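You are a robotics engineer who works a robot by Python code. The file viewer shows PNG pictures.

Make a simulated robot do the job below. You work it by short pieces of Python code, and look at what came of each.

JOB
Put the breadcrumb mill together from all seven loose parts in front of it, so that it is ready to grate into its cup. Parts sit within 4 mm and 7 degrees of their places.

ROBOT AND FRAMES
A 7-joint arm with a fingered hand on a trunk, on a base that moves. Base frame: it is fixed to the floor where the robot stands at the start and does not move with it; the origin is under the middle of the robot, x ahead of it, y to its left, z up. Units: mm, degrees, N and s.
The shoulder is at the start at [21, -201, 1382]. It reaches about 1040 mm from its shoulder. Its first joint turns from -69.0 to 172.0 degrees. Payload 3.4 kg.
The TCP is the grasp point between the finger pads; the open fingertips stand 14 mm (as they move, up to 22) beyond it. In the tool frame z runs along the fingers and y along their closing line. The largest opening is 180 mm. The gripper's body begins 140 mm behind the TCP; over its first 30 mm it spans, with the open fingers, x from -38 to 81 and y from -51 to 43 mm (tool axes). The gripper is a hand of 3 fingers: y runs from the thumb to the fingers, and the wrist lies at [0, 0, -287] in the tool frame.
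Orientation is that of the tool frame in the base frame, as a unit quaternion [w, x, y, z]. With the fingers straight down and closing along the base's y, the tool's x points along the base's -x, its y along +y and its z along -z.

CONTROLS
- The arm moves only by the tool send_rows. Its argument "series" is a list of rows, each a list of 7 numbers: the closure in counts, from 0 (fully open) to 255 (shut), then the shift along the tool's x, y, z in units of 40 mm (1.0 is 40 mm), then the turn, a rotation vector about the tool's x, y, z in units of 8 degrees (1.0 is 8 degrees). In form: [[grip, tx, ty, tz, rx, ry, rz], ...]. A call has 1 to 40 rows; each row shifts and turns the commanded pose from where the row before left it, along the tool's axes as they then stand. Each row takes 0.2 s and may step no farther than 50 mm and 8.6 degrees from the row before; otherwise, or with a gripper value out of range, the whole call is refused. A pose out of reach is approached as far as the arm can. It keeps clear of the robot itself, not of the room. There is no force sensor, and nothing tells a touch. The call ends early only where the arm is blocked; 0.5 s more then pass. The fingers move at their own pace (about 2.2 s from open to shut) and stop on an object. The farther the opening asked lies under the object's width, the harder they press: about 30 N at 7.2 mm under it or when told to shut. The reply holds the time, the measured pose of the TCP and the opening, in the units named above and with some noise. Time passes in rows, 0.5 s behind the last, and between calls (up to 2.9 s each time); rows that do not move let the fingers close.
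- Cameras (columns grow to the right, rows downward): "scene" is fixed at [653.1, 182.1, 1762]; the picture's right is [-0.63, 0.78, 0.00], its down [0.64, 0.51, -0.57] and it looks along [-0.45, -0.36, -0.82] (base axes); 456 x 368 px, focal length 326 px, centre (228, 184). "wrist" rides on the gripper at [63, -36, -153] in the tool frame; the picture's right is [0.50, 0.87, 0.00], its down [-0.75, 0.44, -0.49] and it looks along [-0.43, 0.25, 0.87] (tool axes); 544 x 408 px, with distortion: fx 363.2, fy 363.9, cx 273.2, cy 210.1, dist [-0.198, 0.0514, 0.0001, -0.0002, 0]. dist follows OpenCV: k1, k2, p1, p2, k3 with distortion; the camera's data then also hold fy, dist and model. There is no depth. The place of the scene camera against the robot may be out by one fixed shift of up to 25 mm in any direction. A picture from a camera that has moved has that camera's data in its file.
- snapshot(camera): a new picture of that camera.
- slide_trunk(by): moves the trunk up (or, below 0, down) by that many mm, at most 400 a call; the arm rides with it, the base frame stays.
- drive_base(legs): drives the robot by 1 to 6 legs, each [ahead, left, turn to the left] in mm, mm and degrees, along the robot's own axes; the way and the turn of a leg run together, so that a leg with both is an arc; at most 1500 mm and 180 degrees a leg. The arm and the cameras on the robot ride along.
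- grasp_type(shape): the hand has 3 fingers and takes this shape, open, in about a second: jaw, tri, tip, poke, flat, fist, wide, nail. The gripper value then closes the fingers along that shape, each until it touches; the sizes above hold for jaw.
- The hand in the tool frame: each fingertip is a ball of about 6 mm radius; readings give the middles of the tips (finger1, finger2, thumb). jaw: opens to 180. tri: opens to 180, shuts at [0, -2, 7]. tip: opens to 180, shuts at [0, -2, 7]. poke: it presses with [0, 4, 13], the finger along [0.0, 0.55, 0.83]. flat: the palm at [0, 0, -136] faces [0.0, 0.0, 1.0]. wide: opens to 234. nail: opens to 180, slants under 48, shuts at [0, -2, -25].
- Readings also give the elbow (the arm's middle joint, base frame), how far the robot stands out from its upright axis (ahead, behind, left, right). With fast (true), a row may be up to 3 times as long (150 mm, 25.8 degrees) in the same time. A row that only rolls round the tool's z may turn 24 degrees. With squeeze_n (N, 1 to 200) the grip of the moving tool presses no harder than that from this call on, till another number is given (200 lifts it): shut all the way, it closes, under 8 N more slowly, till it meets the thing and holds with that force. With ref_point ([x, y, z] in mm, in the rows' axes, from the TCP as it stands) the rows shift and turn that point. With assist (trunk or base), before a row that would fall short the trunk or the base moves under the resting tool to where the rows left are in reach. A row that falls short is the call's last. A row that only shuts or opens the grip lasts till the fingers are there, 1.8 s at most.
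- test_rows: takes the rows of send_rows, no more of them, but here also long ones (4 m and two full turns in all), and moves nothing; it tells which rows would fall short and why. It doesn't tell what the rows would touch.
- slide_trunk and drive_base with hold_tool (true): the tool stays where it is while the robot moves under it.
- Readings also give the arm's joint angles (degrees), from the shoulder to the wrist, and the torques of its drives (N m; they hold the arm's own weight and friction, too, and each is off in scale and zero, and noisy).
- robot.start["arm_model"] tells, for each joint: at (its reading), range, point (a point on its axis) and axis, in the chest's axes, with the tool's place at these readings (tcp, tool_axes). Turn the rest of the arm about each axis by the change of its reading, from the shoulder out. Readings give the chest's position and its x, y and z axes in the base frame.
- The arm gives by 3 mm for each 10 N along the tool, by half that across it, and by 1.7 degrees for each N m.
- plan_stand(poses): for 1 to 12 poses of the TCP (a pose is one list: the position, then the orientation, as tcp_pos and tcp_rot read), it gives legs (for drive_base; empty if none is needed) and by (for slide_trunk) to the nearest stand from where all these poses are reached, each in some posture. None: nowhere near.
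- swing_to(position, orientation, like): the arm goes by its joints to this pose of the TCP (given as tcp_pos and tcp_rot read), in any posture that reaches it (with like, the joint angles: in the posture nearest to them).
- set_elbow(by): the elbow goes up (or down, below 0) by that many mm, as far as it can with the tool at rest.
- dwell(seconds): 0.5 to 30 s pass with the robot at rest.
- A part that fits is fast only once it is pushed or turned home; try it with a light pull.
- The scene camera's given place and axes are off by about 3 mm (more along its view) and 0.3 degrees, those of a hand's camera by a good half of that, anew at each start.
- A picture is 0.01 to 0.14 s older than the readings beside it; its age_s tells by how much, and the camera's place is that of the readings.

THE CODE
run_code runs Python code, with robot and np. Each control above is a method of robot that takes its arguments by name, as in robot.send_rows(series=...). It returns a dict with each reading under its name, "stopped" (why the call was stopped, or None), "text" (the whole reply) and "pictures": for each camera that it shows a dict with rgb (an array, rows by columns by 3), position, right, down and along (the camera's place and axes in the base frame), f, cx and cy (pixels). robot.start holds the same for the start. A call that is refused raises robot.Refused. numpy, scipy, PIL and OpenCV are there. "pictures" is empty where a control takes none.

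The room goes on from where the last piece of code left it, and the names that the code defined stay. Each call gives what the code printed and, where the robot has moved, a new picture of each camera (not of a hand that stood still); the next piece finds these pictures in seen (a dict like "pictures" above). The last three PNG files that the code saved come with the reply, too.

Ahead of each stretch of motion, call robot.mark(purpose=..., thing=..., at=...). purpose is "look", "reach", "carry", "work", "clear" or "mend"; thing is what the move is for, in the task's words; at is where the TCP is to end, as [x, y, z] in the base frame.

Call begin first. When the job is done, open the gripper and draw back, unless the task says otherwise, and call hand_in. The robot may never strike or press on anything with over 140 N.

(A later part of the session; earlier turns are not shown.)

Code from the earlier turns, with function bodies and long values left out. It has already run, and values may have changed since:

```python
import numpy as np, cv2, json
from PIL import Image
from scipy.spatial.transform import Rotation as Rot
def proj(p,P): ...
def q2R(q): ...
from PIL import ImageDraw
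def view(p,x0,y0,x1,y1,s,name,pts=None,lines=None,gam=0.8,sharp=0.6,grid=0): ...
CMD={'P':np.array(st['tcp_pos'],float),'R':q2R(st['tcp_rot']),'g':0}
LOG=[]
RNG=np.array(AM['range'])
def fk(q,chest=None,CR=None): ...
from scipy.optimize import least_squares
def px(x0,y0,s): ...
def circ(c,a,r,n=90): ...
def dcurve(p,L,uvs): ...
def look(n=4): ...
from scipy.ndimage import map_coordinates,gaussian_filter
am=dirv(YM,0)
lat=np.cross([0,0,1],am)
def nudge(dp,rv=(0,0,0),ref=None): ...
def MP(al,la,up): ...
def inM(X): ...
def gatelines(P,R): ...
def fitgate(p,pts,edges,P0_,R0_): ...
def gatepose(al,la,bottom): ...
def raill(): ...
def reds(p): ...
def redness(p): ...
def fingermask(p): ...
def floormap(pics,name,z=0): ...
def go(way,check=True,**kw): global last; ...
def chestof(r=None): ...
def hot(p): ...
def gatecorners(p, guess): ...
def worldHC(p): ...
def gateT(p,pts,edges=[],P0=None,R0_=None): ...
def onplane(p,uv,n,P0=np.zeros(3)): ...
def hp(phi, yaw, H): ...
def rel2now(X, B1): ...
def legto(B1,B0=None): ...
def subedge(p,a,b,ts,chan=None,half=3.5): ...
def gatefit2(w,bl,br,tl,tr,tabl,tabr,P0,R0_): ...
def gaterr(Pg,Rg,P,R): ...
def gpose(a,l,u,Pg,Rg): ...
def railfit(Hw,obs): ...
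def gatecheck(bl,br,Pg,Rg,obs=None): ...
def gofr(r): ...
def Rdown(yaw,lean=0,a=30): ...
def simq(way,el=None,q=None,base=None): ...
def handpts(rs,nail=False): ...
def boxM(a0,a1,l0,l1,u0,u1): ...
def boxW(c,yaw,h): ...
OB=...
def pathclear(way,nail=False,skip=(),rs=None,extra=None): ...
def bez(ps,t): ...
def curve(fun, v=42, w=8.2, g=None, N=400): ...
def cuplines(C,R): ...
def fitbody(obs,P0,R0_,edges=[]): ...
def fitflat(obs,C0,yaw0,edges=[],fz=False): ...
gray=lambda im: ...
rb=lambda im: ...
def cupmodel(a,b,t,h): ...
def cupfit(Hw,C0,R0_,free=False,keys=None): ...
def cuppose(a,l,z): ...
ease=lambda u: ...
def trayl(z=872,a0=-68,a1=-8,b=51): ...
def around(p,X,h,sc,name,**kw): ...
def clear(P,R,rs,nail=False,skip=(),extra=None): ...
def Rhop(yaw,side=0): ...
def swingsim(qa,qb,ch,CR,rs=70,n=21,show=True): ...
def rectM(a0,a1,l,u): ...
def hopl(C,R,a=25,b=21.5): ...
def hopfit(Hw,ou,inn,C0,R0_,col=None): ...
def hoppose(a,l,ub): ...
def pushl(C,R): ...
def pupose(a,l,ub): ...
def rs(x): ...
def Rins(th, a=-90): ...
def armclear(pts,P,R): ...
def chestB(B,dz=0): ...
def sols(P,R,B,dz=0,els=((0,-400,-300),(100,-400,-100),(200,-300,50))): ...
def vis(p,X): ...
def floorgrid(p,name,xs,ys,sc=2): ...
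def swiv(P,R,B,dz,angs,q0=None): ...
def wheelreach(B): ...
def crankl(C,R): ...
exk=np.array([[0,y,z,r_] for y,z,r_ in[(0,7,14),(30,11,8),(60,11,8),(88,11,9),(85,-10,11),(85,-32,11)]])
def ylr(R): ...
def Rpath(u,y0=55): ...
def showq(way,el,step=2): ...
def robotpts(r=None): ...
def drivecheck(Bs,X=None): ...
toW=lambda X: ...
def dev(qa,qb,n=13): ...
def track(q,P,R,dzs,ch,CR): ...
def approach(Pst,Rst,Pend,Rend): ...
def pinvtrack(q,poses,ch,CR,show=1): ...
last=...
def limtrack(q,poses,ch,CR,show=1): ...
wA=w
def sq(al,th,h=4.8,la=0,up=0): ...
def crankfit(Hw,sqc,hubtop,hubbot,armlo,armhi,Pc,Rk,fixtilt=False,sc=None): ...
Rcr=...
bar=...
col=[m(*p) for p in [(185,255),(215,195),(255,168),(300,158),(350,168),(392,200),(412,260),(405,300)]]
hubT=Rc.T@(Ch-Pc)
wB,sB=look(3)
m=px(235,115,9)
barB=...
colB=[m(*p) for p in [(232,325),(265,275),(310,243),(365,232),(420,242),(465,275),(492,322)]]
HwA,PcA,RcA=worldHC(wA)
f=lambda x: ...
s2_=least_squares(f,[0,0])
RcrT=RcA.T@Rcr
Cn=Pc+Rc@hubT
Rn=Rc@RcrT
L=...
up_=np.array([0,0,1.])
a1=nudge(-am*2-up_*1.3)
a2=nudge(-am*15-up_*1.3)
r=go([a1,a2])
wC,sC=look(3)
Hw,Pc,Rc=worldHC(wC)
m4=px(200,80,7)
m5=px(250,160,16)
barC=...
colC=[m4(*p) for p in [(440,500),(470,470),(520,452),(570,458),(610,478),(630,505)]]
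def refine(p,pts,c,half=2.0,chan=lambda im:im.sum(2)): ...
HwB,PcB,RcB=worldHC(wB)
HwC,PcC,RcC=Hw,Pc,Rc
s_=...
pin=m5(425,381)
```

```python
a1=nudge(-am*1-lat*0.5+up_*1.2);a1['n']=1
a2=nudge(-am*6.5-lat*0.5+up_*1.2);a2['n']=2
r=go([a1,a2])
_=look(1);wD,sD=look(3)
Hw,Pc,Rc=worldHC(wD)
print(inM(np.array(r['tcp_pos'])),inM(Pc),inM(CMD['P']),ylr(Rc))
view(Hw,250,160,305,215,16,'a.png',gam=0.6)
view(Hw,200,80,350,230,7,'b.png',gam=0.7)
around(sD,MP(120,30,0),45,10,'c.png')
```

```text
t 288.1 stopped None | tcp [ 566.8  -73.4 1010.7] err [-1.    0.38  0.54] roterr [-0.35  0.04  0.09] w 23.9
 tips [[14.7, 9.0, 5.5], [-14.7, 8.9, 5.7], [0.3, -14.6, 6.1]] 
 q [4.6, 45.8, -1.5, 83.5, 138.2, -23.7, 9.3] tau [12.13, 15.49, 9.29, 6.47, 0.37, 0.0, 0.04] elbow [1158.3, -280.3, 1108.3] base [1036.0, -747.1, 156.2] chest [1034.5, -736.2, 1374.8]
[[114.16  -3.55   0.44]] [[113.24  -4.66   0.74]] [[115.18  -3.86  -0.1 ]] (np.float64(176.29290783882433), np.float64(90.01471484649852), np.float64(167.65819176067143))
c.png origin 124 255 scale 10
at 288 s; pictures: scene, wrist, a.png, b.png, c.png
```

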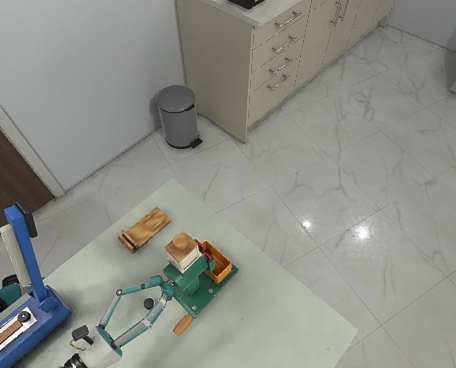

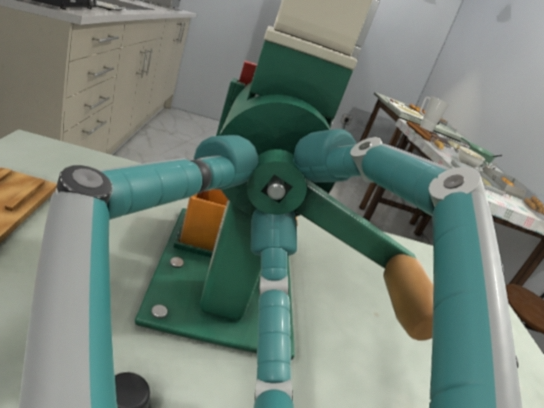

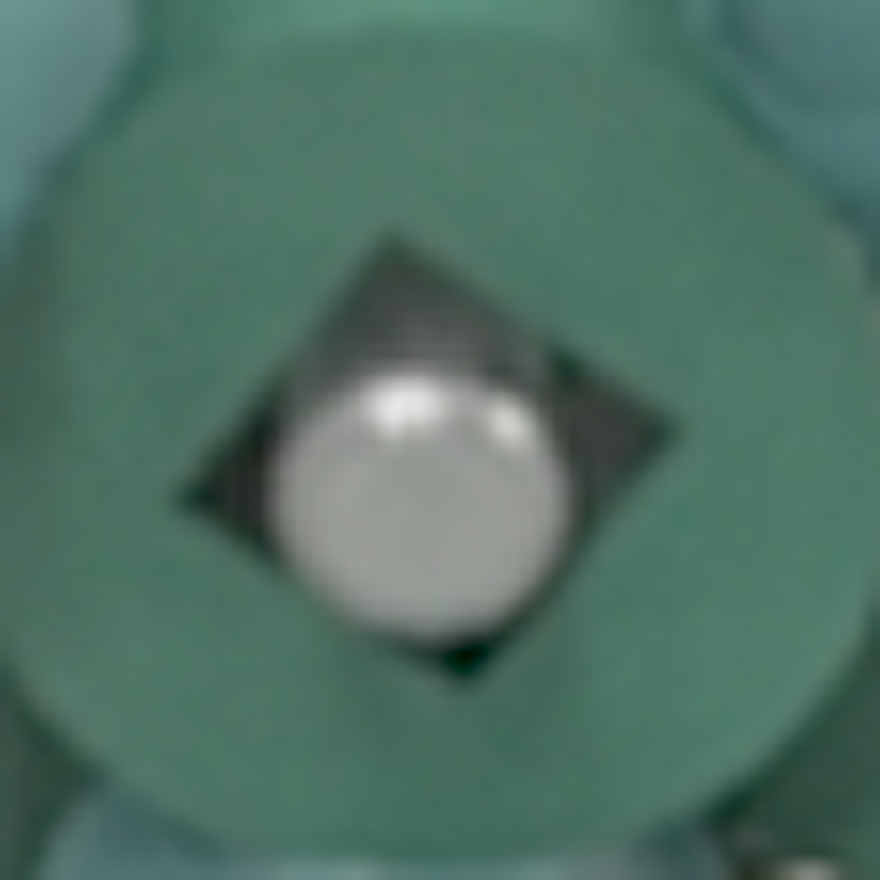

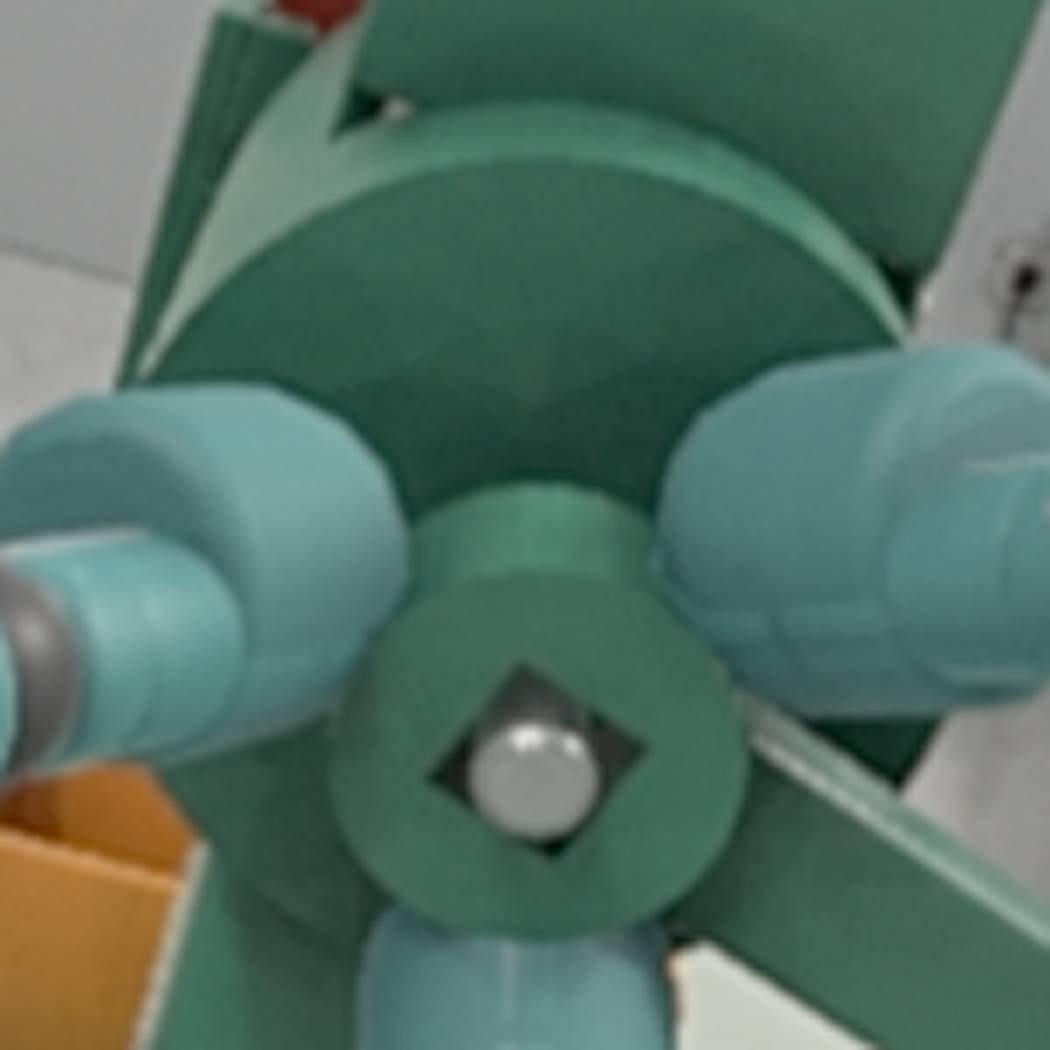

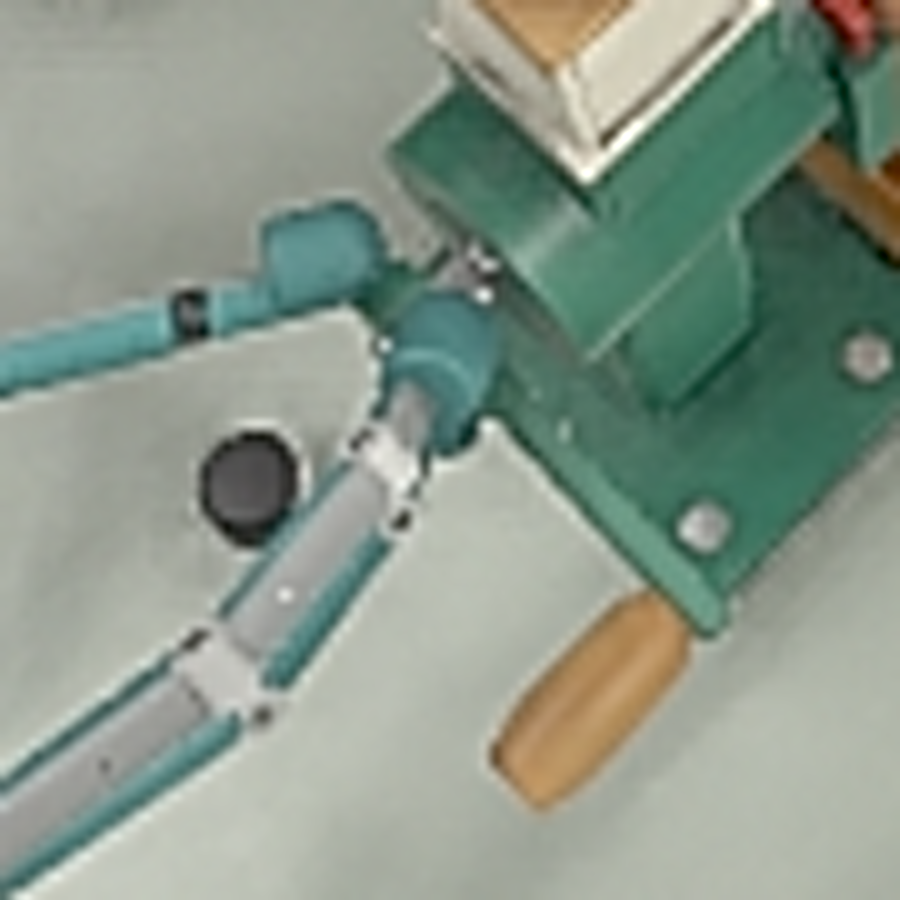

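```python
a2=nudge(-am*12.5-up_*0.3);a2['n']=3
r=go([a2])
_=look(1);wE,sE=look(3)
Hw,Pc,Rc=worldHC(wE)
print(inM(np.array(r['tcp_pos'])),inM(Pc),inM(CMD['P']),ylr(Rc))
view(Hw,250,160,305,215,16,'a.png',gam=0.6)
view(Hw,200,80,350,230,7,'b.png',gam=0.7)
around(sE,MP(120,30,0),45,10,'c.png')
```

```text
t 289.4 stopped None | tcp [ 555.5  -73.1 1010. ] err [ 0.18 -0.13  0.14] roterr [-0.35  0.04  0.09] w 23.8
 tips [[14.7, 9.0, 5.5], [-14.7, 8.9, 5.7], [0.3, -14.6, 6.1]] 
 q [6.8, 45.2, -2.9, 82.1, 137.2, -23.7, 9.8] tau [12.2, 15.01, 9.03, 6.68, 0.33, 0.1, 0.02] elbow [1145.5, -279.4, 1108.5] base [1036.0, -747.1, 156.2] chest [1034.5, -736.2, 1374.8]
[[102.87  -3.98  -0.26]] [[102.39  -4.03  -0.23]] [[102.68  -3.86  -0.4 ]] (np.float64(176.33550466028993), np.float64(89.9704362516182), np.float64(167.5287220431528))
c.png origin 124 255 scale 10
at 289 s; pictures: scene, wrist, a.png, b.png, c.png
```

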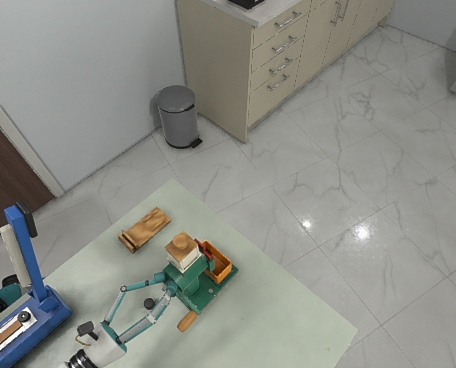

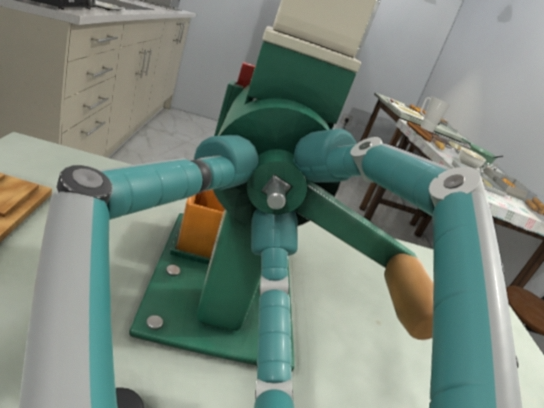

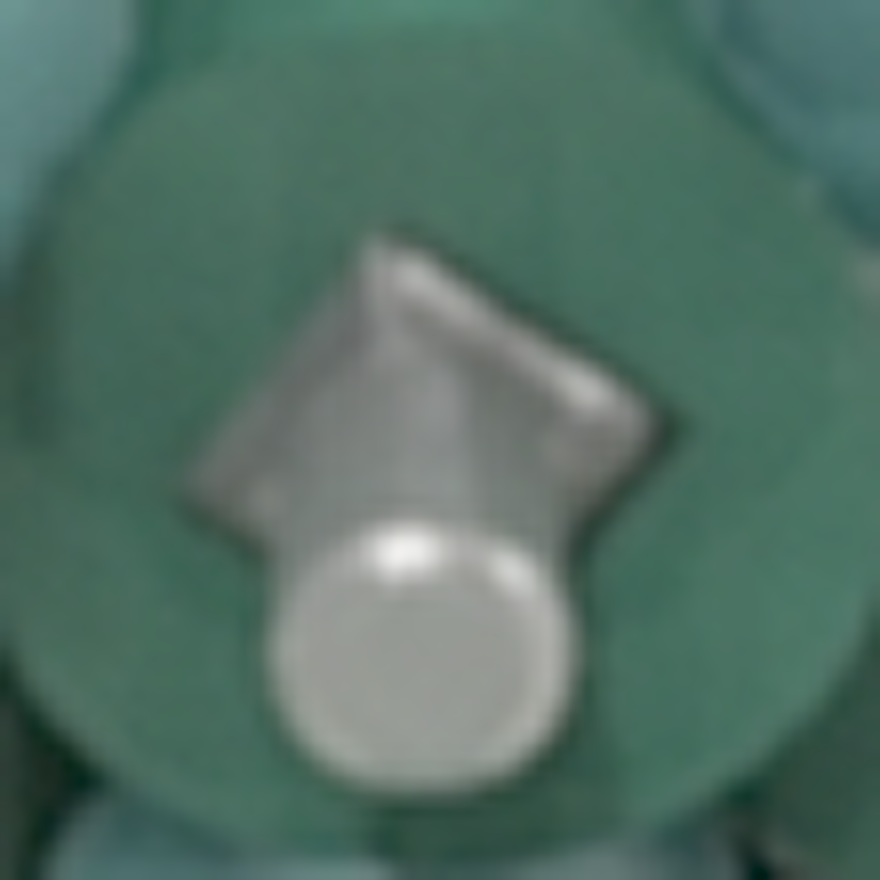

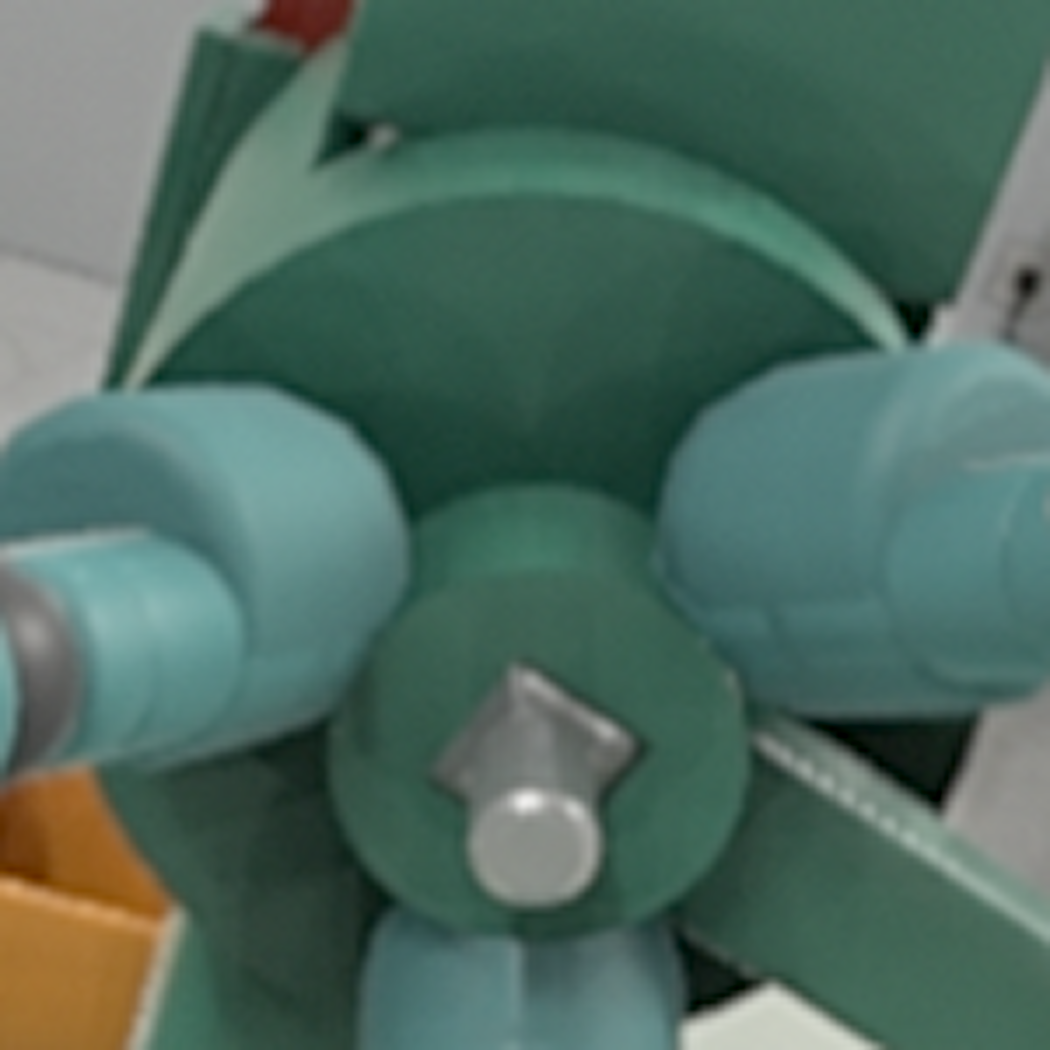

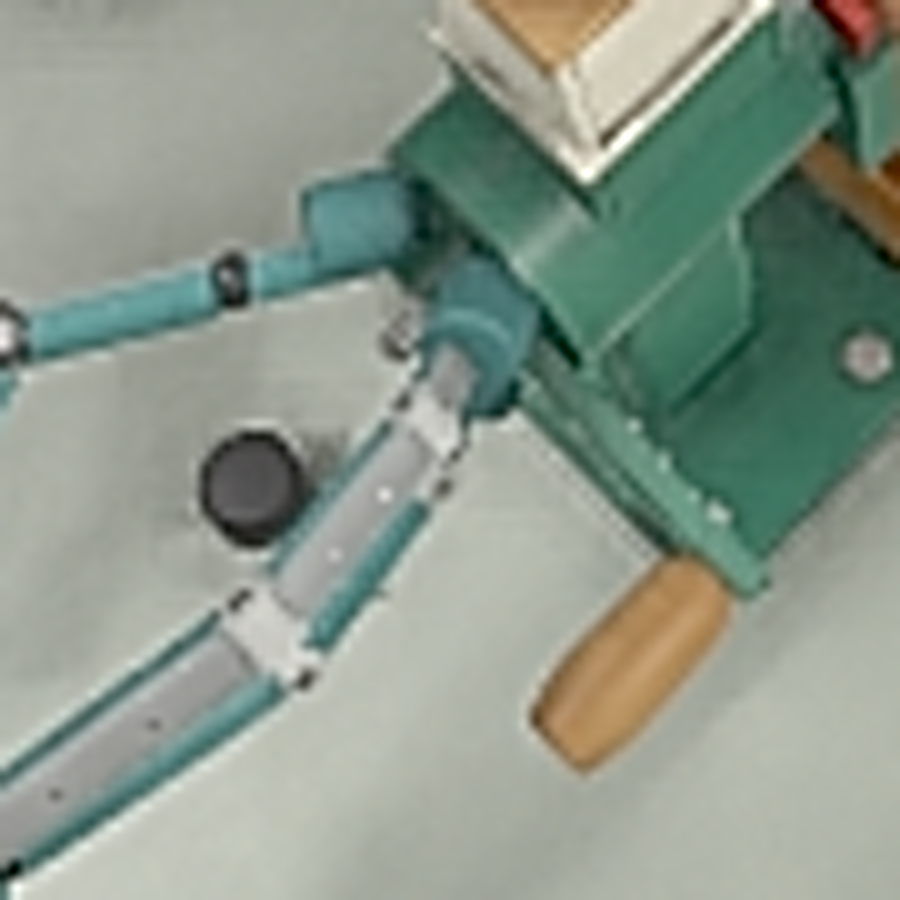

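```python
robot.mark(purpose='work',thing='crank',at=[round(float(x)) for x in MP(101,-4,0)])
a2=nudge(-am*4);a2['n']=2
r=go([a2])
_=look(1);wF,sF=look(3)
Hw,Pc,Rc=worldHC(wF)
print(inM(np.array(r['tcp_pos'])),inM(Pc),inM(CMD['P']),ylr(Rc))
view(Hw,250,160,305,215,16,'a.png',gam=0.6)
view(Hw,200,80,350,230,7,'b.png',gam=0.7)
around(sF,MP(120,30,0),45,10,'c.png')
```

```text
t 290.4 stopped None | tcp [ 554.   -71.4 1010.5] err [2.67 1.32 0.64] roterr [-0.35  0.02 -0.07] w 23.9
 tips [[14.7, 9.0, 5.5], [-13.8, 9.4, 6.1], [0.3, -14.6, 6.1]] 
 q [7.4, 45.1, -3.3, 81.8, 136.9, -23.6, 10.0] tau [14.35, 14.67, 8.57, 7.37, 0.39, 0.34, 0.09] elbow [1144.2, -275.7, 1108.3] base [1036.1, -747.1, 156.2] chest [1036.1, -736.3, 1376.0]
[[101.26  -2.38   0.24]] [[100.96  -3.11  -0.32]] [[98.68 -3.86 -0.4 ]] (np.float64(176.25657074586385), np.float64(89.91280686049909), np.float64(167.69545216327327))
c.png origin 124 255 scale 10
at 290 s; pictures: scene, wrist, a.png, b.png, c.png
```

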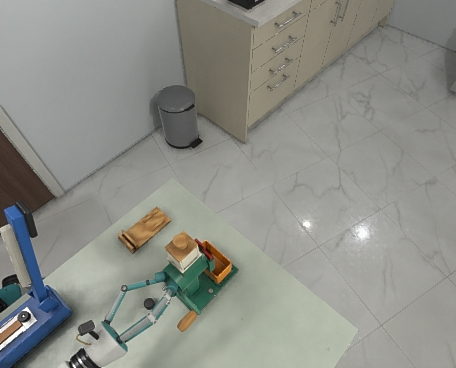

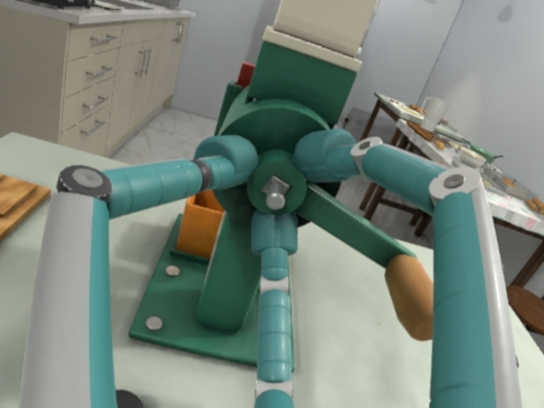

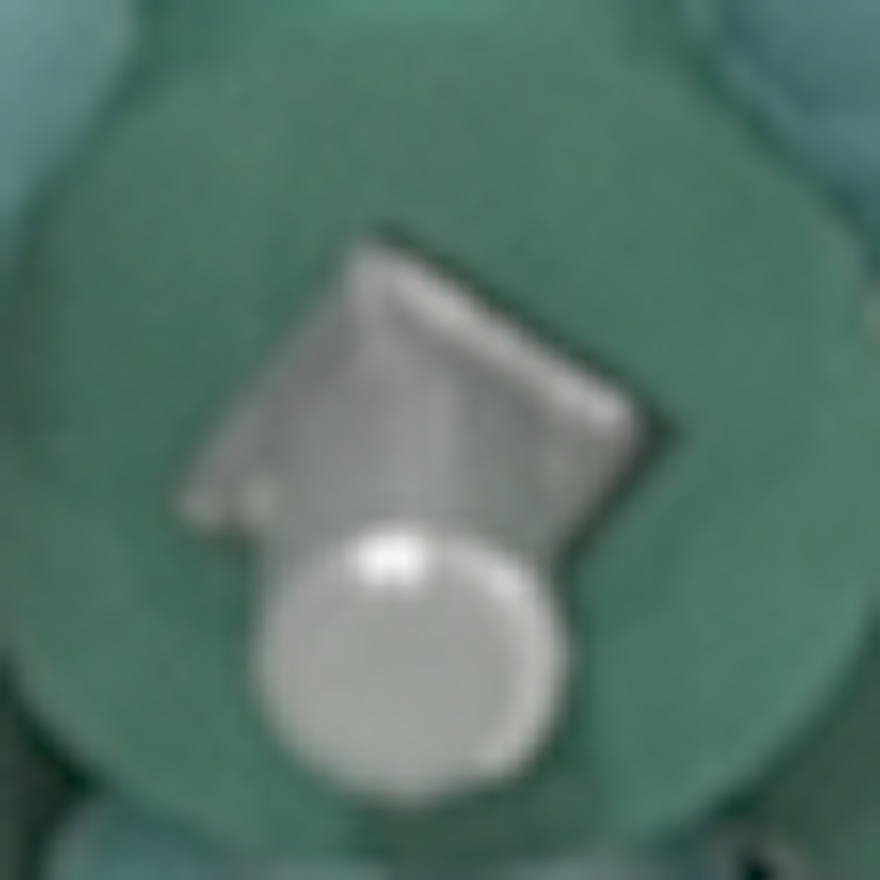

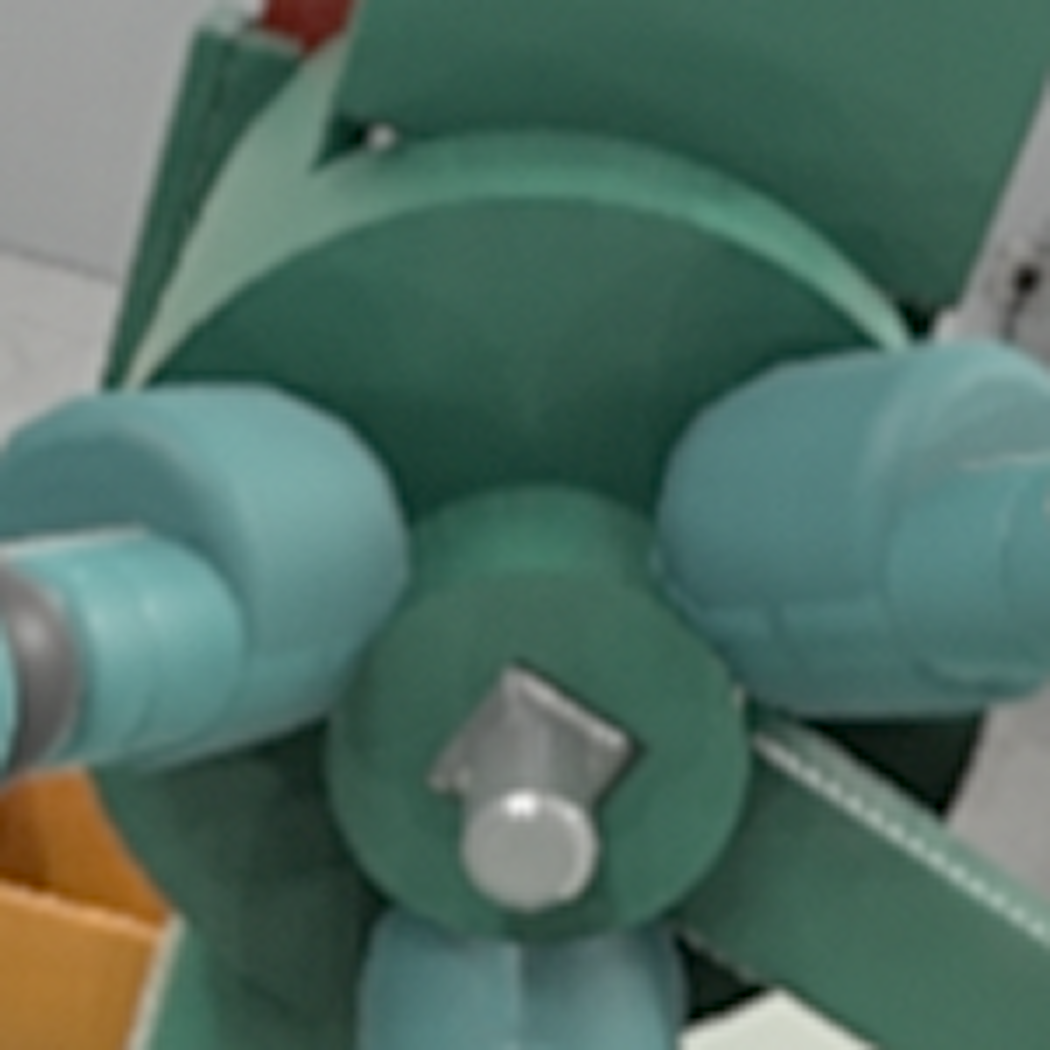

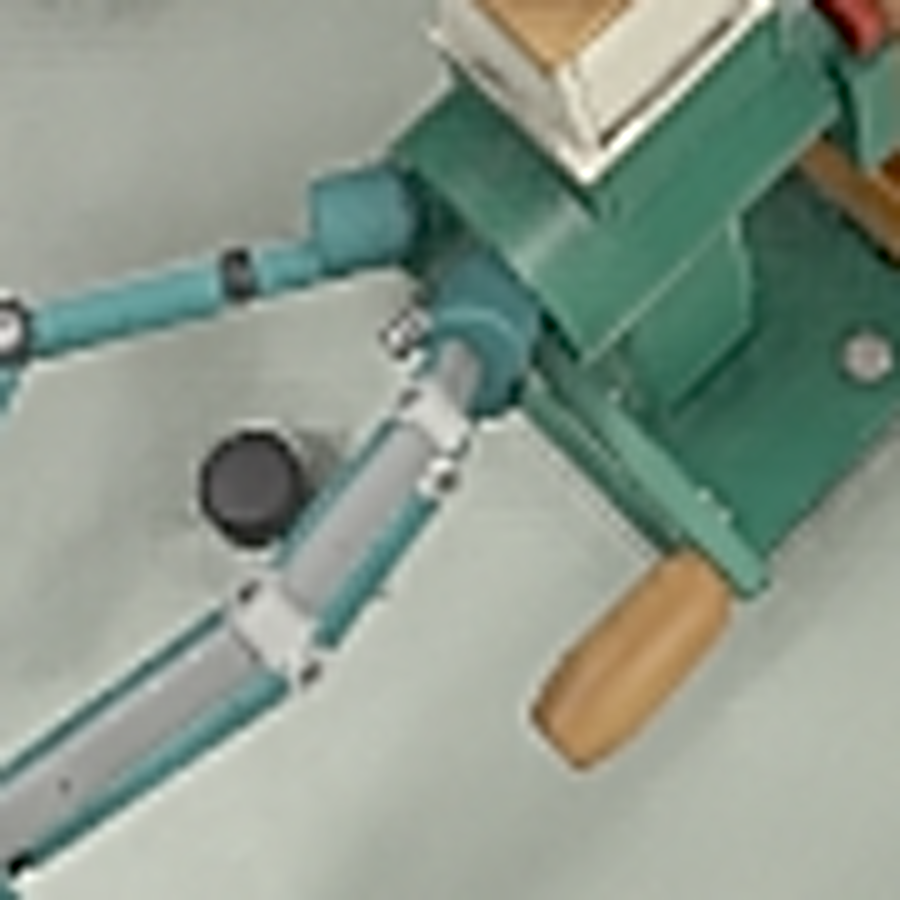

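```python
view(HwA,130,310,190,375,14,'a.png',gam=0.5)
view(HwB,105,335,170,403,14,'b.png',gam=0.5)
print(OB.keys() if hasattr(OB,'keys') else len(OB)); print(exk)
```

```text
dict_keys(['rails', 'gate', 'tab', 'barrel', 'chute', 'post', 'plate', 'shaft', 'table', 'hopper', 'board', 'sealer', 'lever', 'card', 'knob', 'cup', 'collar', 'slot', 'holder', 'box', 'cap'])
[[  0   0   7  14]
 [  0  30  11   8]
 [  0  60  11   8]
 [  0  88  11   9]
 [  0  85 -10  11]
 [  0  85 -32  11]]
at 290 s; pictures: a.png, b.png
```

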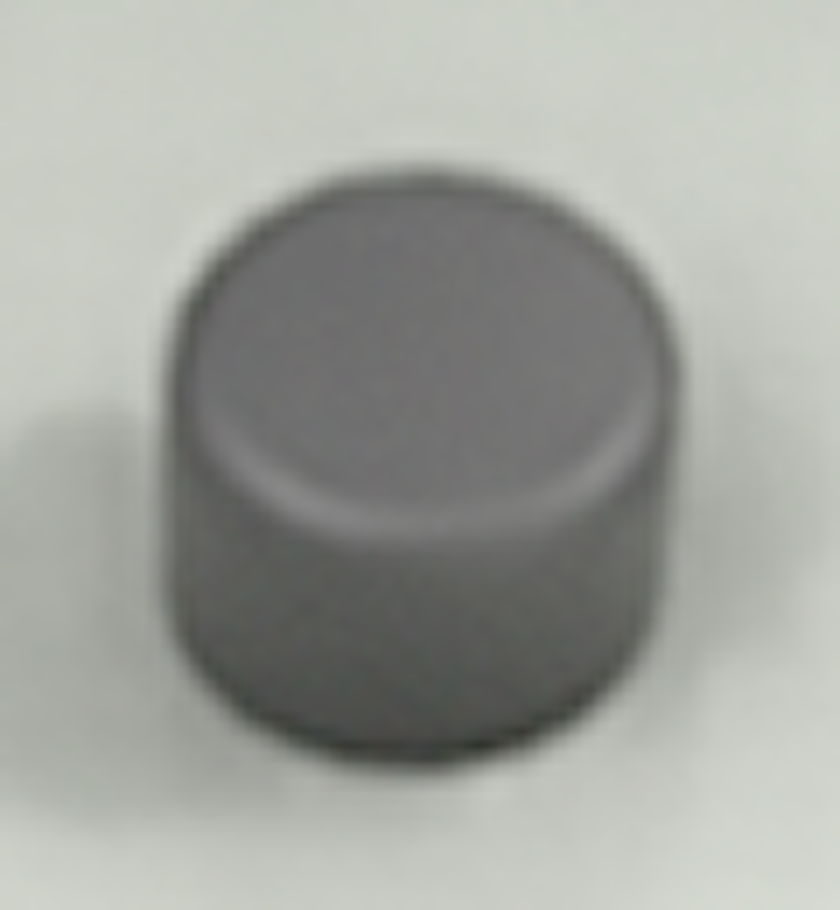

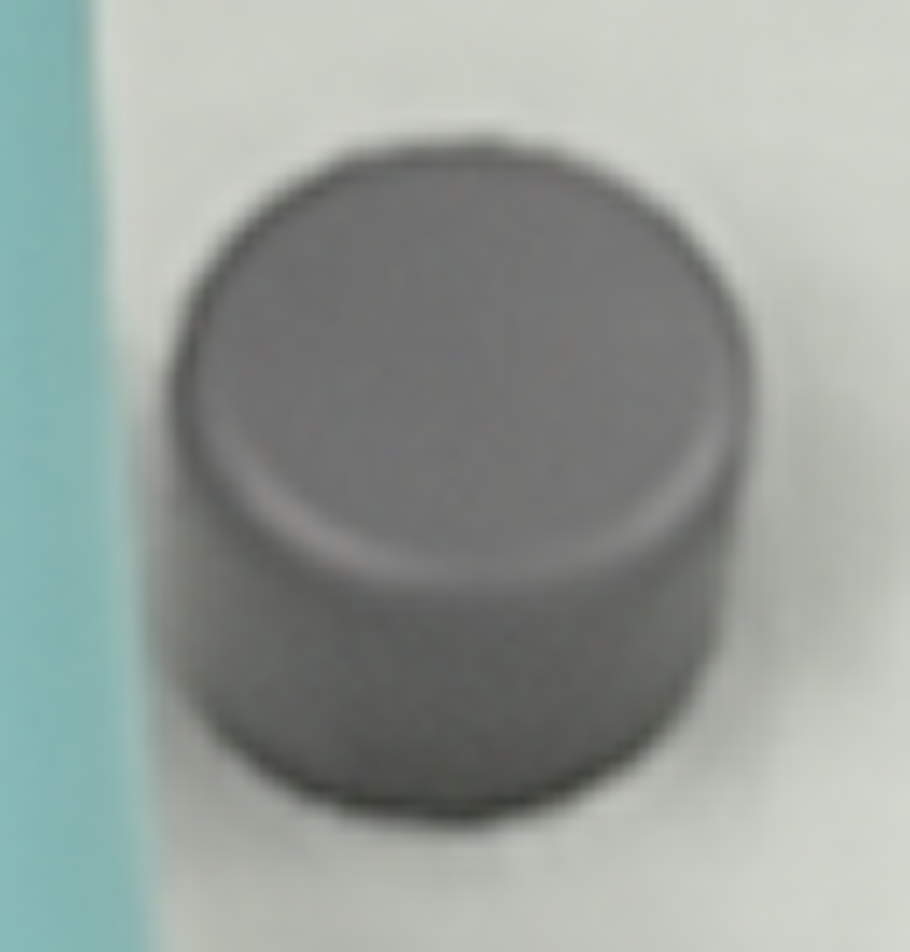

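```python
print(OB['table'],OB['cap'])
from scipy.spatial import ConvexHull
ma=px(130,310,14);mb=px(105,335,14)
oA=[ma(*p) for p in [(420,163),(320,178),(240,225),(180,305),(163,400),(160,560),(180,640),(250,720),(330,762),(410,773),(500,755),(590,700),(655,610),(675,480),(684,380),(660,295),(590,215),(510,175)]]
oB=[mb(*p) for p in [(470,137),(350,153),(260,205),(190,295),(168,390),(200,720),(280,785),(370,820),(450,828),(550,800),(650,735),(715,640),(742,520),(757,400),(735,290),(670,205),(570,153)]]
oA=refine(HwA,oA,np.mean(oA,0),1.5);oB=refine(HwB,oB,np.mean(oB,0),1.5)
def cylsil(p,C,ax,r,h,e=1.2):
    ax=np.array(ax,float)
    X=np.vstack([circ(C,ax,r-e,48),circ(C-ax*e*.3,ax,r-e*.3,48),circ(C-ax*e,ax,r,48),circ(C-ax*(h-e*.5),ax,r,48),circ(C-ax*h,ax,r-e*.5,48)])
    Q=proj(p,X);hh=ConvexHull(Q).vertices;return X[np.r_[hh,hh[0]]]
ZT=OB['table'][0][2]+OB['table'][2][2];print('ZT',ZT)
for nm,H_,o_ in(('A',HwA,oA),('B',HwB,oB)):
    f=lambda x:dcurve(H_,cylsil(H_,np.array([x[0],x[1],ZT+x[3]]),[0,0,1],x[2],x[3]),o_)
    s_=least_squares(f,[601,-120,11.5,16]);print(nm,s_.x.round(2),np.abs(s_.fun).max().round(2),inM(np.array([s_.x[0],s_.x[1],ZT+s_.x[3]])))
f=lambda x:np.concatenate([dcurve(H_,cylsil(H_,np.array([x[0],x[1],x[4]+x[3]]),[0,0,1],x[2],x[3]),o_) for H_,o_ in((HwA,oA),(HwB,oB))])
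s_=least_squares(f,[601,-120,11.5,16,ZT]);print(s_.x.round(2),np.abs(s_.fun).max().round(2))
# bolts for bias
view(HwA,160,220,320,320,6,'a.png');view(HwB,140,225,320,345,6,'b.png')
```

```text
(array([1200.,  -85.,  760.]), array([[ 1.  ,  0.07,  0.  ],
       [-0.07,  1.  , -0.  ],
       [-0.  ,  0.  ,  1.  ]]), array([917., 355., 100.])) (array([ 599.4, -121. ,  868. ]), array([[1., 0., 0.],
       [0., 1., 0.],
       [0., 0., 1.]]), array([11., 11.,  8.]))
ZT 860.0
A [ 600.86 -121.73   13.11   18.03] 0.14 [[ 151.26  -49.59 -132.24]]
B [ 599.22 -120.43   13.17   18.28] 0.37 [[ 149.54  -48.4  -131.98]]
[ 591.84 -121.94   14.01   18.48  848.39] 1.43
at 290 s; pictures: a.png, b.png
```

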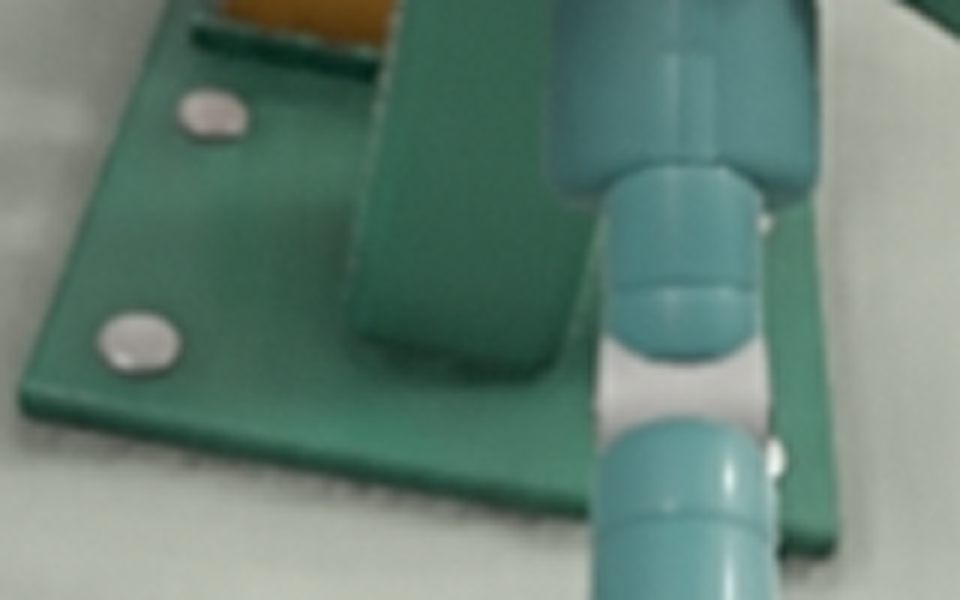

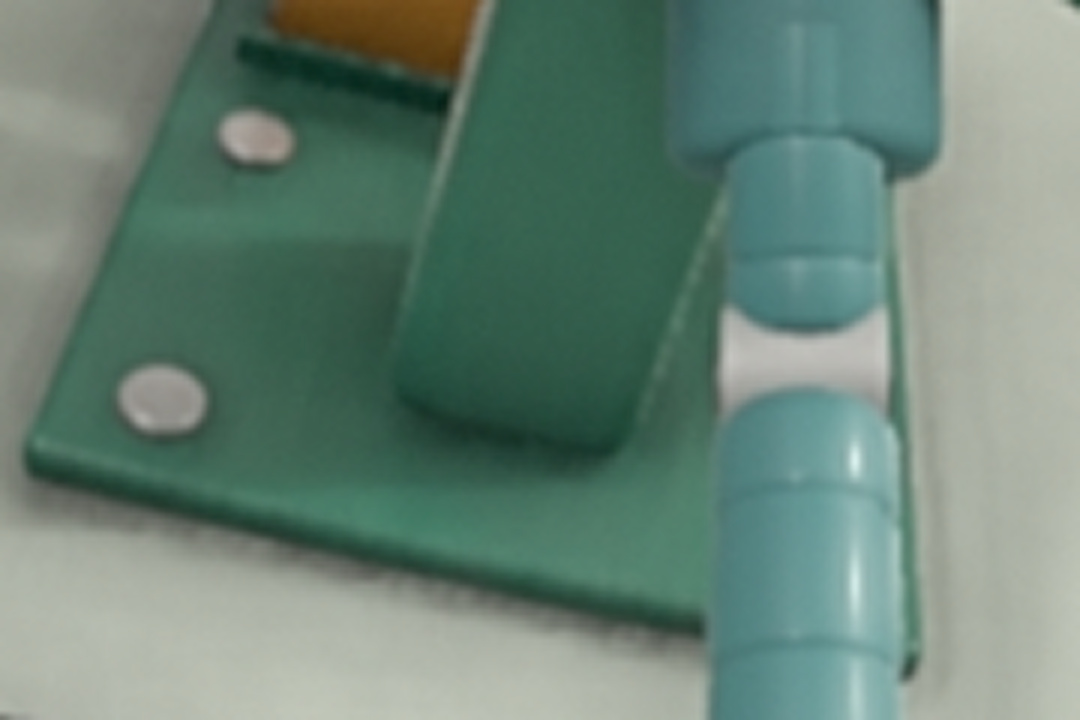

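```python
CAP=np.array([600,-121,878.])
OB['cap']=(np.array([600,-121,869.]),np.eye(3),np.array([13,13,9.]))
def setcrank(th):
    d=lat*np.cos(np.radians(th))+up_*np.sin(np.radians(th));e=np.cross(am,d);Rb=np.c_[am,d,e];c=MP(0,-1,-2)
    OB['karm']=(c+am*92.5+d*47,Rb,np.array([4,47,7.]));OB['khandle']=(c+am*121+d*84.6,Rb,np.array([25,10.5,10.5]));OB['khub']=(c+am*95,Rb,np.array([8,13,13.]))
setcrank(-90)
print(RNG)
for yaw in range(-180,180,10):
    c=clear(CAP+[0,0,-1],Rdown(yaw,0,-90),32,skip=('cap','table'))
    print(yaw,sorted([(round(v),k) for k,v in c.items()])[:3])
```

```text
[[ -66.  170.]
 [ -23.  147.]
 [-147.  147.]
 [   2.  144.]
 [-164.  164.]
 [-115.  115.]
 [-172.  172.]]
-180 [(-14, 'khandle'), (4, 'shaft'), (5, 'karm')]
-170 [(-18, 'khandle'), (-7, 'karm'), (5, 'shaft')]
-160 [(-11, 'karm'), (-10, 'khandle'), (4, 'khub')]
-150 [(0, 'karm'), (0, 'khandle'), (1, 'post')]
-140 [(4, 'post'), (6, 'barrel'), (12, 'khandle')]
-130 [(11, 'barrel'), (14, 'shaft'), (15, 'khub')]
-120 [(12, 'shaft'), (16, 'khub'), (17, 'plate')]
-110 [(11, 'khandle'), (12, 'shaft'), (16, 'khub')]
-100 [(2, 'khandle'), (14, 'shaft'), (15, 'khub')]
-90 [(-8, 'khandle'), (12, 'shaft'), (16, 'khub')]
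-80 [(-9, 'khandle'), (12, 'shaft'), (16, 'khub')]
-70 [(-13, 'khandle'), (8, 'shaft'), (15, 'khub')]
-60 [(-14, 'khandle'), (4, 'shaft'), (5, 'karm')]
-50 [(-18, 'khandle'), (-7, 'karm'), (5, 'shaft')]
-40 [(-11, 'karm'), (-10, 'khandle'), (4, 'khub')]
-30 [(0, 'karm'), (0, 'khandle'), (1, 'post')]
-20 [(4, 'post'), (6, 'barrel'), (6, 'shaft')]
-10 [(0, 'shaft'), (1, 'khub'), (11, 'barrel')]
0 [(-7, 'khub'), (-3, 'shaft'), (0, 'barrel')]
10 [(-10, 'barrel'), (-8, 'khub'), (-3, 'shaft')]
20 [(-18, 'barrel'), (-8, 'khub'), (-3, 'shaft')]
30 [(-25, 'barrel'), (-8, 'khandle'), (-8, 'khub')]
40 [(-19, 'barrel'), (-10, 'chute'), (-9, 'khandle')]
50 [(-13, 'khandle'), (-9, 'barrel'), (-4, 'chute')]
60 [(-14, 'khandle'), (2, 'barrel'), (4, 'shaft')]
70 [(-18, 'khandle'), (-7, 'karm'), (5, 'shaft')]
80 [(-11, 'karm'), (-10, 'khandle'), (4, 'khub')]
90 [(0, 'karm'), (0, 'khandle'), (1, 'post')]
100 [(4, 'post'), (6, 'barrel'), (12, 'khandle')]
110 [(11, 'barrel'), (14, 'shaft'), (15, 'khub')]
120 [(12, 'shaft'), (16, 'khub'), (17, 'plate')]
130 [(11, 'khandle'), (12, 'shaft'), (16, 'khub')]
140 [(2, 'khandle'), (14, 'shaft'), (15, 'khub')]
150 [(-8, 'khandle'), (12, 'shaft'), (16, 'khub')]
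160 [(-9, 'khandle'), (12, 'shaft'), (16, 'khub')]
170 [(-13, 'khandle'), (8, 'shaft'), (15, 'khub')]
at 290 s; pictures: none, as the robot has not moved
```

```python
print(OB['lever'],OB['sealer'])
ch,CR=chestof();q0=np.array(last['joint angles'])
def armclear(q,ch,CR,keys=('lever','sealer','knob','holder','hopper','card','box')):
    p,r_,pts,axs=fk(q,ch,CR);X=np.vstack([np.linspace(pts[1],pts[3],10),np.linspace(pts[3],pts[5],12)]);out={}
    for k in keys:
        c,Rb,h=OB[k];d=np.abs((X-c)@Rb)-h;out[k]=round((np.linalg.norm(np.maximum(d,0),axis=1)).min())
    return sorted(out.items(),key=lambda kv:kv[1])[:2]
Pax=CMD['P']+CMD['R']@hubT
def rollpose(d,dal=0):
    R=Rot.from_rotvec(np.radians(d)*am).as_matrix()@CMD['R'];return Pax+am*dal-R@hubT,R
poses=[(*rollpose(d,3),0) for d in np.linspace(0,-68,5)]
q1=limtrack(q0,poses,ch,CR)
P1,R1=rollpose(-68,70)
q1=limtrack(q1,[(P1,R1,0)],ch,CR)
from scipy.spatial.transform import Slerp
for yaw in (118,238):
    R2=Rdown(yaw,0,-90);P2=CAP+[30,-15,60];sl=Slerp([0,1],Rot.from_matrix([R1,R2]))
    print(yaw,np.degrees(np.linalg.norm(Rot.from_matrix(R1.T@R2).as_rotvec())))
    q=q1.copy()
    for t in np.linspace(0,1,9)[1:]:
        q=limtrack(q,[(P1+(P2-P1)*t,sl(t).as_matrix(),0)],ch,CR);print('    ',armclear(q,ch,CR))
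    q=limtrack(q,[(CAP,R2,0)],ch,CR);print('    ',armclear(q,ch,CR))
```

```text
(array([ 718., -300., 1090.]), array([[ 0.94,  0.07, -0.33],
       [-0.07,  1.  ,  0.02],
       [ 0.33,  0.  ,  0.94]]), array([ 38.,  22., 170.])) (array([ 900., -315.,  897.]), array([[ 1.  ,  0.07,  0.  ],
       [-0.07,  1.  , -0.  ],
       [-0.  ,  0.  ,  1.  ]]), array([165.,  40.,  38.]))
[ 554.  -73. 1010.] [  8.  44.  -3.  80. 137. -25.   9.] [1141. -279. 1107.] e 0.0
[ 554.  -72. 1011.] [  9.  46.  -5.  79. 143. -25.  22.] [1142. -270. 1117.] e 0.0
[ 554.  -72. 1011.] [ 10.  48.  -8.  78. 150. -24.  34.] [1143. -261. 1126.] e 0.0
[ 554.  -71. 1012.] [ 11.  50. -11.  76. 156. -24.  47.] [1143. -254. 1136.] e 0.0
[ 555.  -70. 1012.] [ 12.  52. -14.  75. 162. -25.  60.] [1142. -247. 1145.] e 0.0
[ 621.  -74. 1012.] [ -3.  54.  -2.  82. 164. -26.  59.] [1202. -258. 1149.] e 0.0
118 133.21512409865744
[ 622.  -82. 1003.] [  5.  62. -13.  80. 156. -33.  62.] [1189. -226. 1192.] e 0.0
     [('holder', 148), ('card', 201)]
[624. -90. 993.] [ 15.  66. -23.  78. 144. -40.  66.] [1170. -206. 1222.] e 0.0
     [('holder', 191), ('card', 193)]
[625. -97. 984.] [ 26.  67. -32.  78. 129. -48.  70.] [1146. -195. 1238.] e 0.0
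     [('card', 199), ('holder', 235)]
[ 626. -105.  975.] [ 36.  65. -39.  78. 115. -57.  72.] [1119. -190. 1245.] e 0.0
     [('card', 218), ('holder', 272)]
[ 627. -113.  966.] [ 44.  62. -45.  79. 102. -66.  72.] [1088. -188. 1248.] e 0.0
     [('card', 249), ('lever', 256)]
[ 628. -121.  956.] [ 50.  59. -51.  80.  91. -74.  71.] [1055. -189. 1250.] e 0.0
     [('knob', 211), ('lever', 220)]
[ 629. -128.  947.] [ 55.  55. -57.  81.  80. -82.  69.] [1023. -194. 1250.] e 0.0
     [('knob', 172), ('lever', 174)]
[ 630. -136.  938.] [ 59.  50. -64.  83.  70. -88.  67.] [ 991. -203. 1247.] e 0.0
     [('lever', 124), ('knob', 143)]
[ 600. -121.  878.] [ 58.  42. -66.  67.  68. -82.  60.] [ 947. -229. 1226.] e 0.0
     [('knob', 90), ('hopper', 101)]
238 144.09828503087203
[ 622.  -82. 1003.] [ -8.  57.  -3.  97. 164.  -1.  73.] [1225. -257. 1163.] e 0.0
     [('holder', 145), ('sealer', 157)]
[624. -90. 993.] [  4.  69. -25. 107. 164.  26.  97.] [1203. -213. 1227.] e 0.0
     [('lever', 126), ('sealer', 152)]
[625. -97. 984.] [ 103.   62. -147.  111.  164.   52.  150.] [1049. -169. 1394.] e 21.1
     [('lever', 102), ('sealer', 163)]
[ 626. -105.  975.] [ 101.   62. -147.  110.  164.   49.  163.] [1050. -169. 1387.] e 83.1
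     [('lever', 108), ('sealer', 152)]
[ 627. -113.  966.] [ 101.   65. -147.  109.  164.   42.  172.] [1070. -167. 1383.] e 142.5
     [('lever', 127), ('sealer', 153)]
[ 628. -121.  956.] [ 102.   73. -147.  112.  164.   36.  172.] [1118. -166. 1377.] e 210.4
     [('lever', 159), ('sealer', 159)]
[ 629. -128.  947.] [ 103.   80. -147.  115.  164.   31.  172.] [1167. -172. 1368.] e 282.9
     [('sealer', 157), ('lever', 189)]
[ 630. -136.  938.] [ 102.   88. -147.  118.  164.   29.  172.] [1218. -186. 1357.] e 357.0
     [('sealer', 149), ('holder', 202)]
[ 600. -121.  878.] [ 101.   81. -147.  110.  164.   22.  172.] [1174. -174. 1364.] e 366.7
     [('sealer', 157), ('holder', 176)]
at 290 s; pictures: none, as the robot has not moved
```

```python
print(len(LOG))
for i,r_ in list(enumerate(LOG))[-22:]:
    print(i,r_['time'],np.round(r_['tcp_pos']),np.round(ylr(q2R(r_['tcp_rot']))),np.round(r_['joint angles']),list(r_['pictures'].keys()))
```

```text
97
75 217.9 [ 485.  -63. 1135.] [-56.   2. -38.] [  85.   45.  -76.  106.   88. -102.   66.] []
76 218.7 [ 484.  -66. 1133.] [-44.   2. -51.] [  85.   45.  -76.  107.   87. -101.   67.] []
77 219.9 [ 487.  -65. 1121.] [-44.   2. -51.] [  84.   45.  -77.  107.   86. -100.   66.] []
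78 221.0 [ 486.  -66. 1110.] [-40.   2. -54.] [ 83.  46. -77. 107.  85. -99.  66.] []
79 225.1 [378.  43. 992.] [ 128.    0. -179.] [ 73.  41. -86. 123.  75. -91.  44.] []
80 227.6 [379.  40. 953.] [ 127.    0. -180.] [ 69.  40. -88. 120.  70. -88.  44.] []
81 231.1 [ 493.  -70. 1226.] [  17.    0. -110.] [ 101.   44.  -85.  101.  100. -101.   63.] []
82 232.1 [ 493.  -68. 1216.] [  27.    1. -121.] [ 100.   45.  -85.  102.   99. -100.   64.] []
83 233.4 [ 493.  -69. 1207.] [  35.    1. -129.] [100.  45. -86. 102.  98. -99.  64.] []
84 235.3 [ 492.  -69. 1150.] [  20.    1. -114.] [ 94.  46. -87. 104.  94. -94.  64.] []
85 241.0 [ 541. -226.  922.] [ 156.    0. -137.] [ 77.  49. -95.  81.  84. -74. -74.] []
86 242.6 [ 541. -227.  874.] [-172.    0. -172.] [ 73.  47. -95.  78.  82. -70. -72.] []
87 244.2 [ 541. -227.  874.] [-172.    0. -172.] [ 73.  47. -95.  77.  82. -70. -72.] []
88 245.5 [ 544. -228.  913.] [-127.    0.  143.] [ 76.  48. -95.  80.  83. -74. -72.] []
89 251.8 [ 409. -399. 1168.] [ 13.  90. 163.] [ 121.  124. -126.  114.  165.  -17.   12.] []
90 277.1 [ 579.  -80. 1200.] [180.  65. 163.] [ 76.  86. -82. 111.  82. -20. 112.] []
91 283.0 [ 621.  -75. 1018.] [176.  90. 163.] [ -5.  55.   0.  87. 160. -23.   1.] []
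92 284.3 [ 588.  -74. 1011.] [176.  90. 168.] [  1.  49.  -1.  85. 147. -24.   4.] []
93 285.8 [ 574.  -74. 1008.] [176.  90. 168.] [  4.  46.  -1.  84. 139. -24.   9.] []
94 288.1 [ 567.  -73. 1011.] [176.  90. 168.] [  5.  46.  -2.  84. 138. -24.   9.] []
95 289.4 [ 556.  -73. 1010.] [176.  90. 168.] [  7.  45.  -3.  82. 137. -24.  10.] []
96 290.4 [ 554.  -71. 1010.] [176.  90. 168.] [  7.  45.  -3.  82. 137. -24.  10.] []
at 290 s; pictures: none, as the robot has not moved
```

```python
names=[k for k,v in globals().items() if isinstance(v,dict) and 'rgb' in v and v['rgb'].shape[1]==456]
print(names)
ims=[(k,globals()[k]['rgb']) for k in names][-24:]
W=Image.new('RGB',(456*4,368*((len(ims)+3)//4)))
for i,(k,im) in enumerate(ims):
    I=Image.fromarray(np.clip(im,0,255).astype(np.uint8));ImageDraw.Draw(I).text((5,5),k,fill=(255,0,0));W.paste(I,(456*(i%4),368*(i//4)))
W.save('a.png')
```

```text
['S0', 'S1', 'S2', 's', 'S3', 'S4', 'S5', 'S6', 'S7', 'S8', 'S9', 'S10', 'S11', 'S12', 'ms', 'S13', 'S14', 'S15', 'S16', 'S17', 'S18', 'S19', 'S20', 'S21', 'S22', 'S23', 'S24', 'Sn', 'S21n', 'S25', 'S26', 'S27', 'S28', 'S29', 'S30', 'S30b', 'S38', 'S39', 'S40', 'S41', 'S42', 'S43', 'S44', 'S45', 'S46', 'S47', 'Sg', 'Sc1', 'sA', 'sB', 'sC', 'sD', 'sE', 'sF']
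at 290 s; pictures: none, as the robot has not moved
```

View /a.png

```text
The path /a.png does not exist. Please provide a valid path.
```

```python
W.save('sheet.png')
import os;print(os.getcwd())
```

```text
/workdir/runs/start0
at 290 s; pictures: none, as the robot has not moved
```

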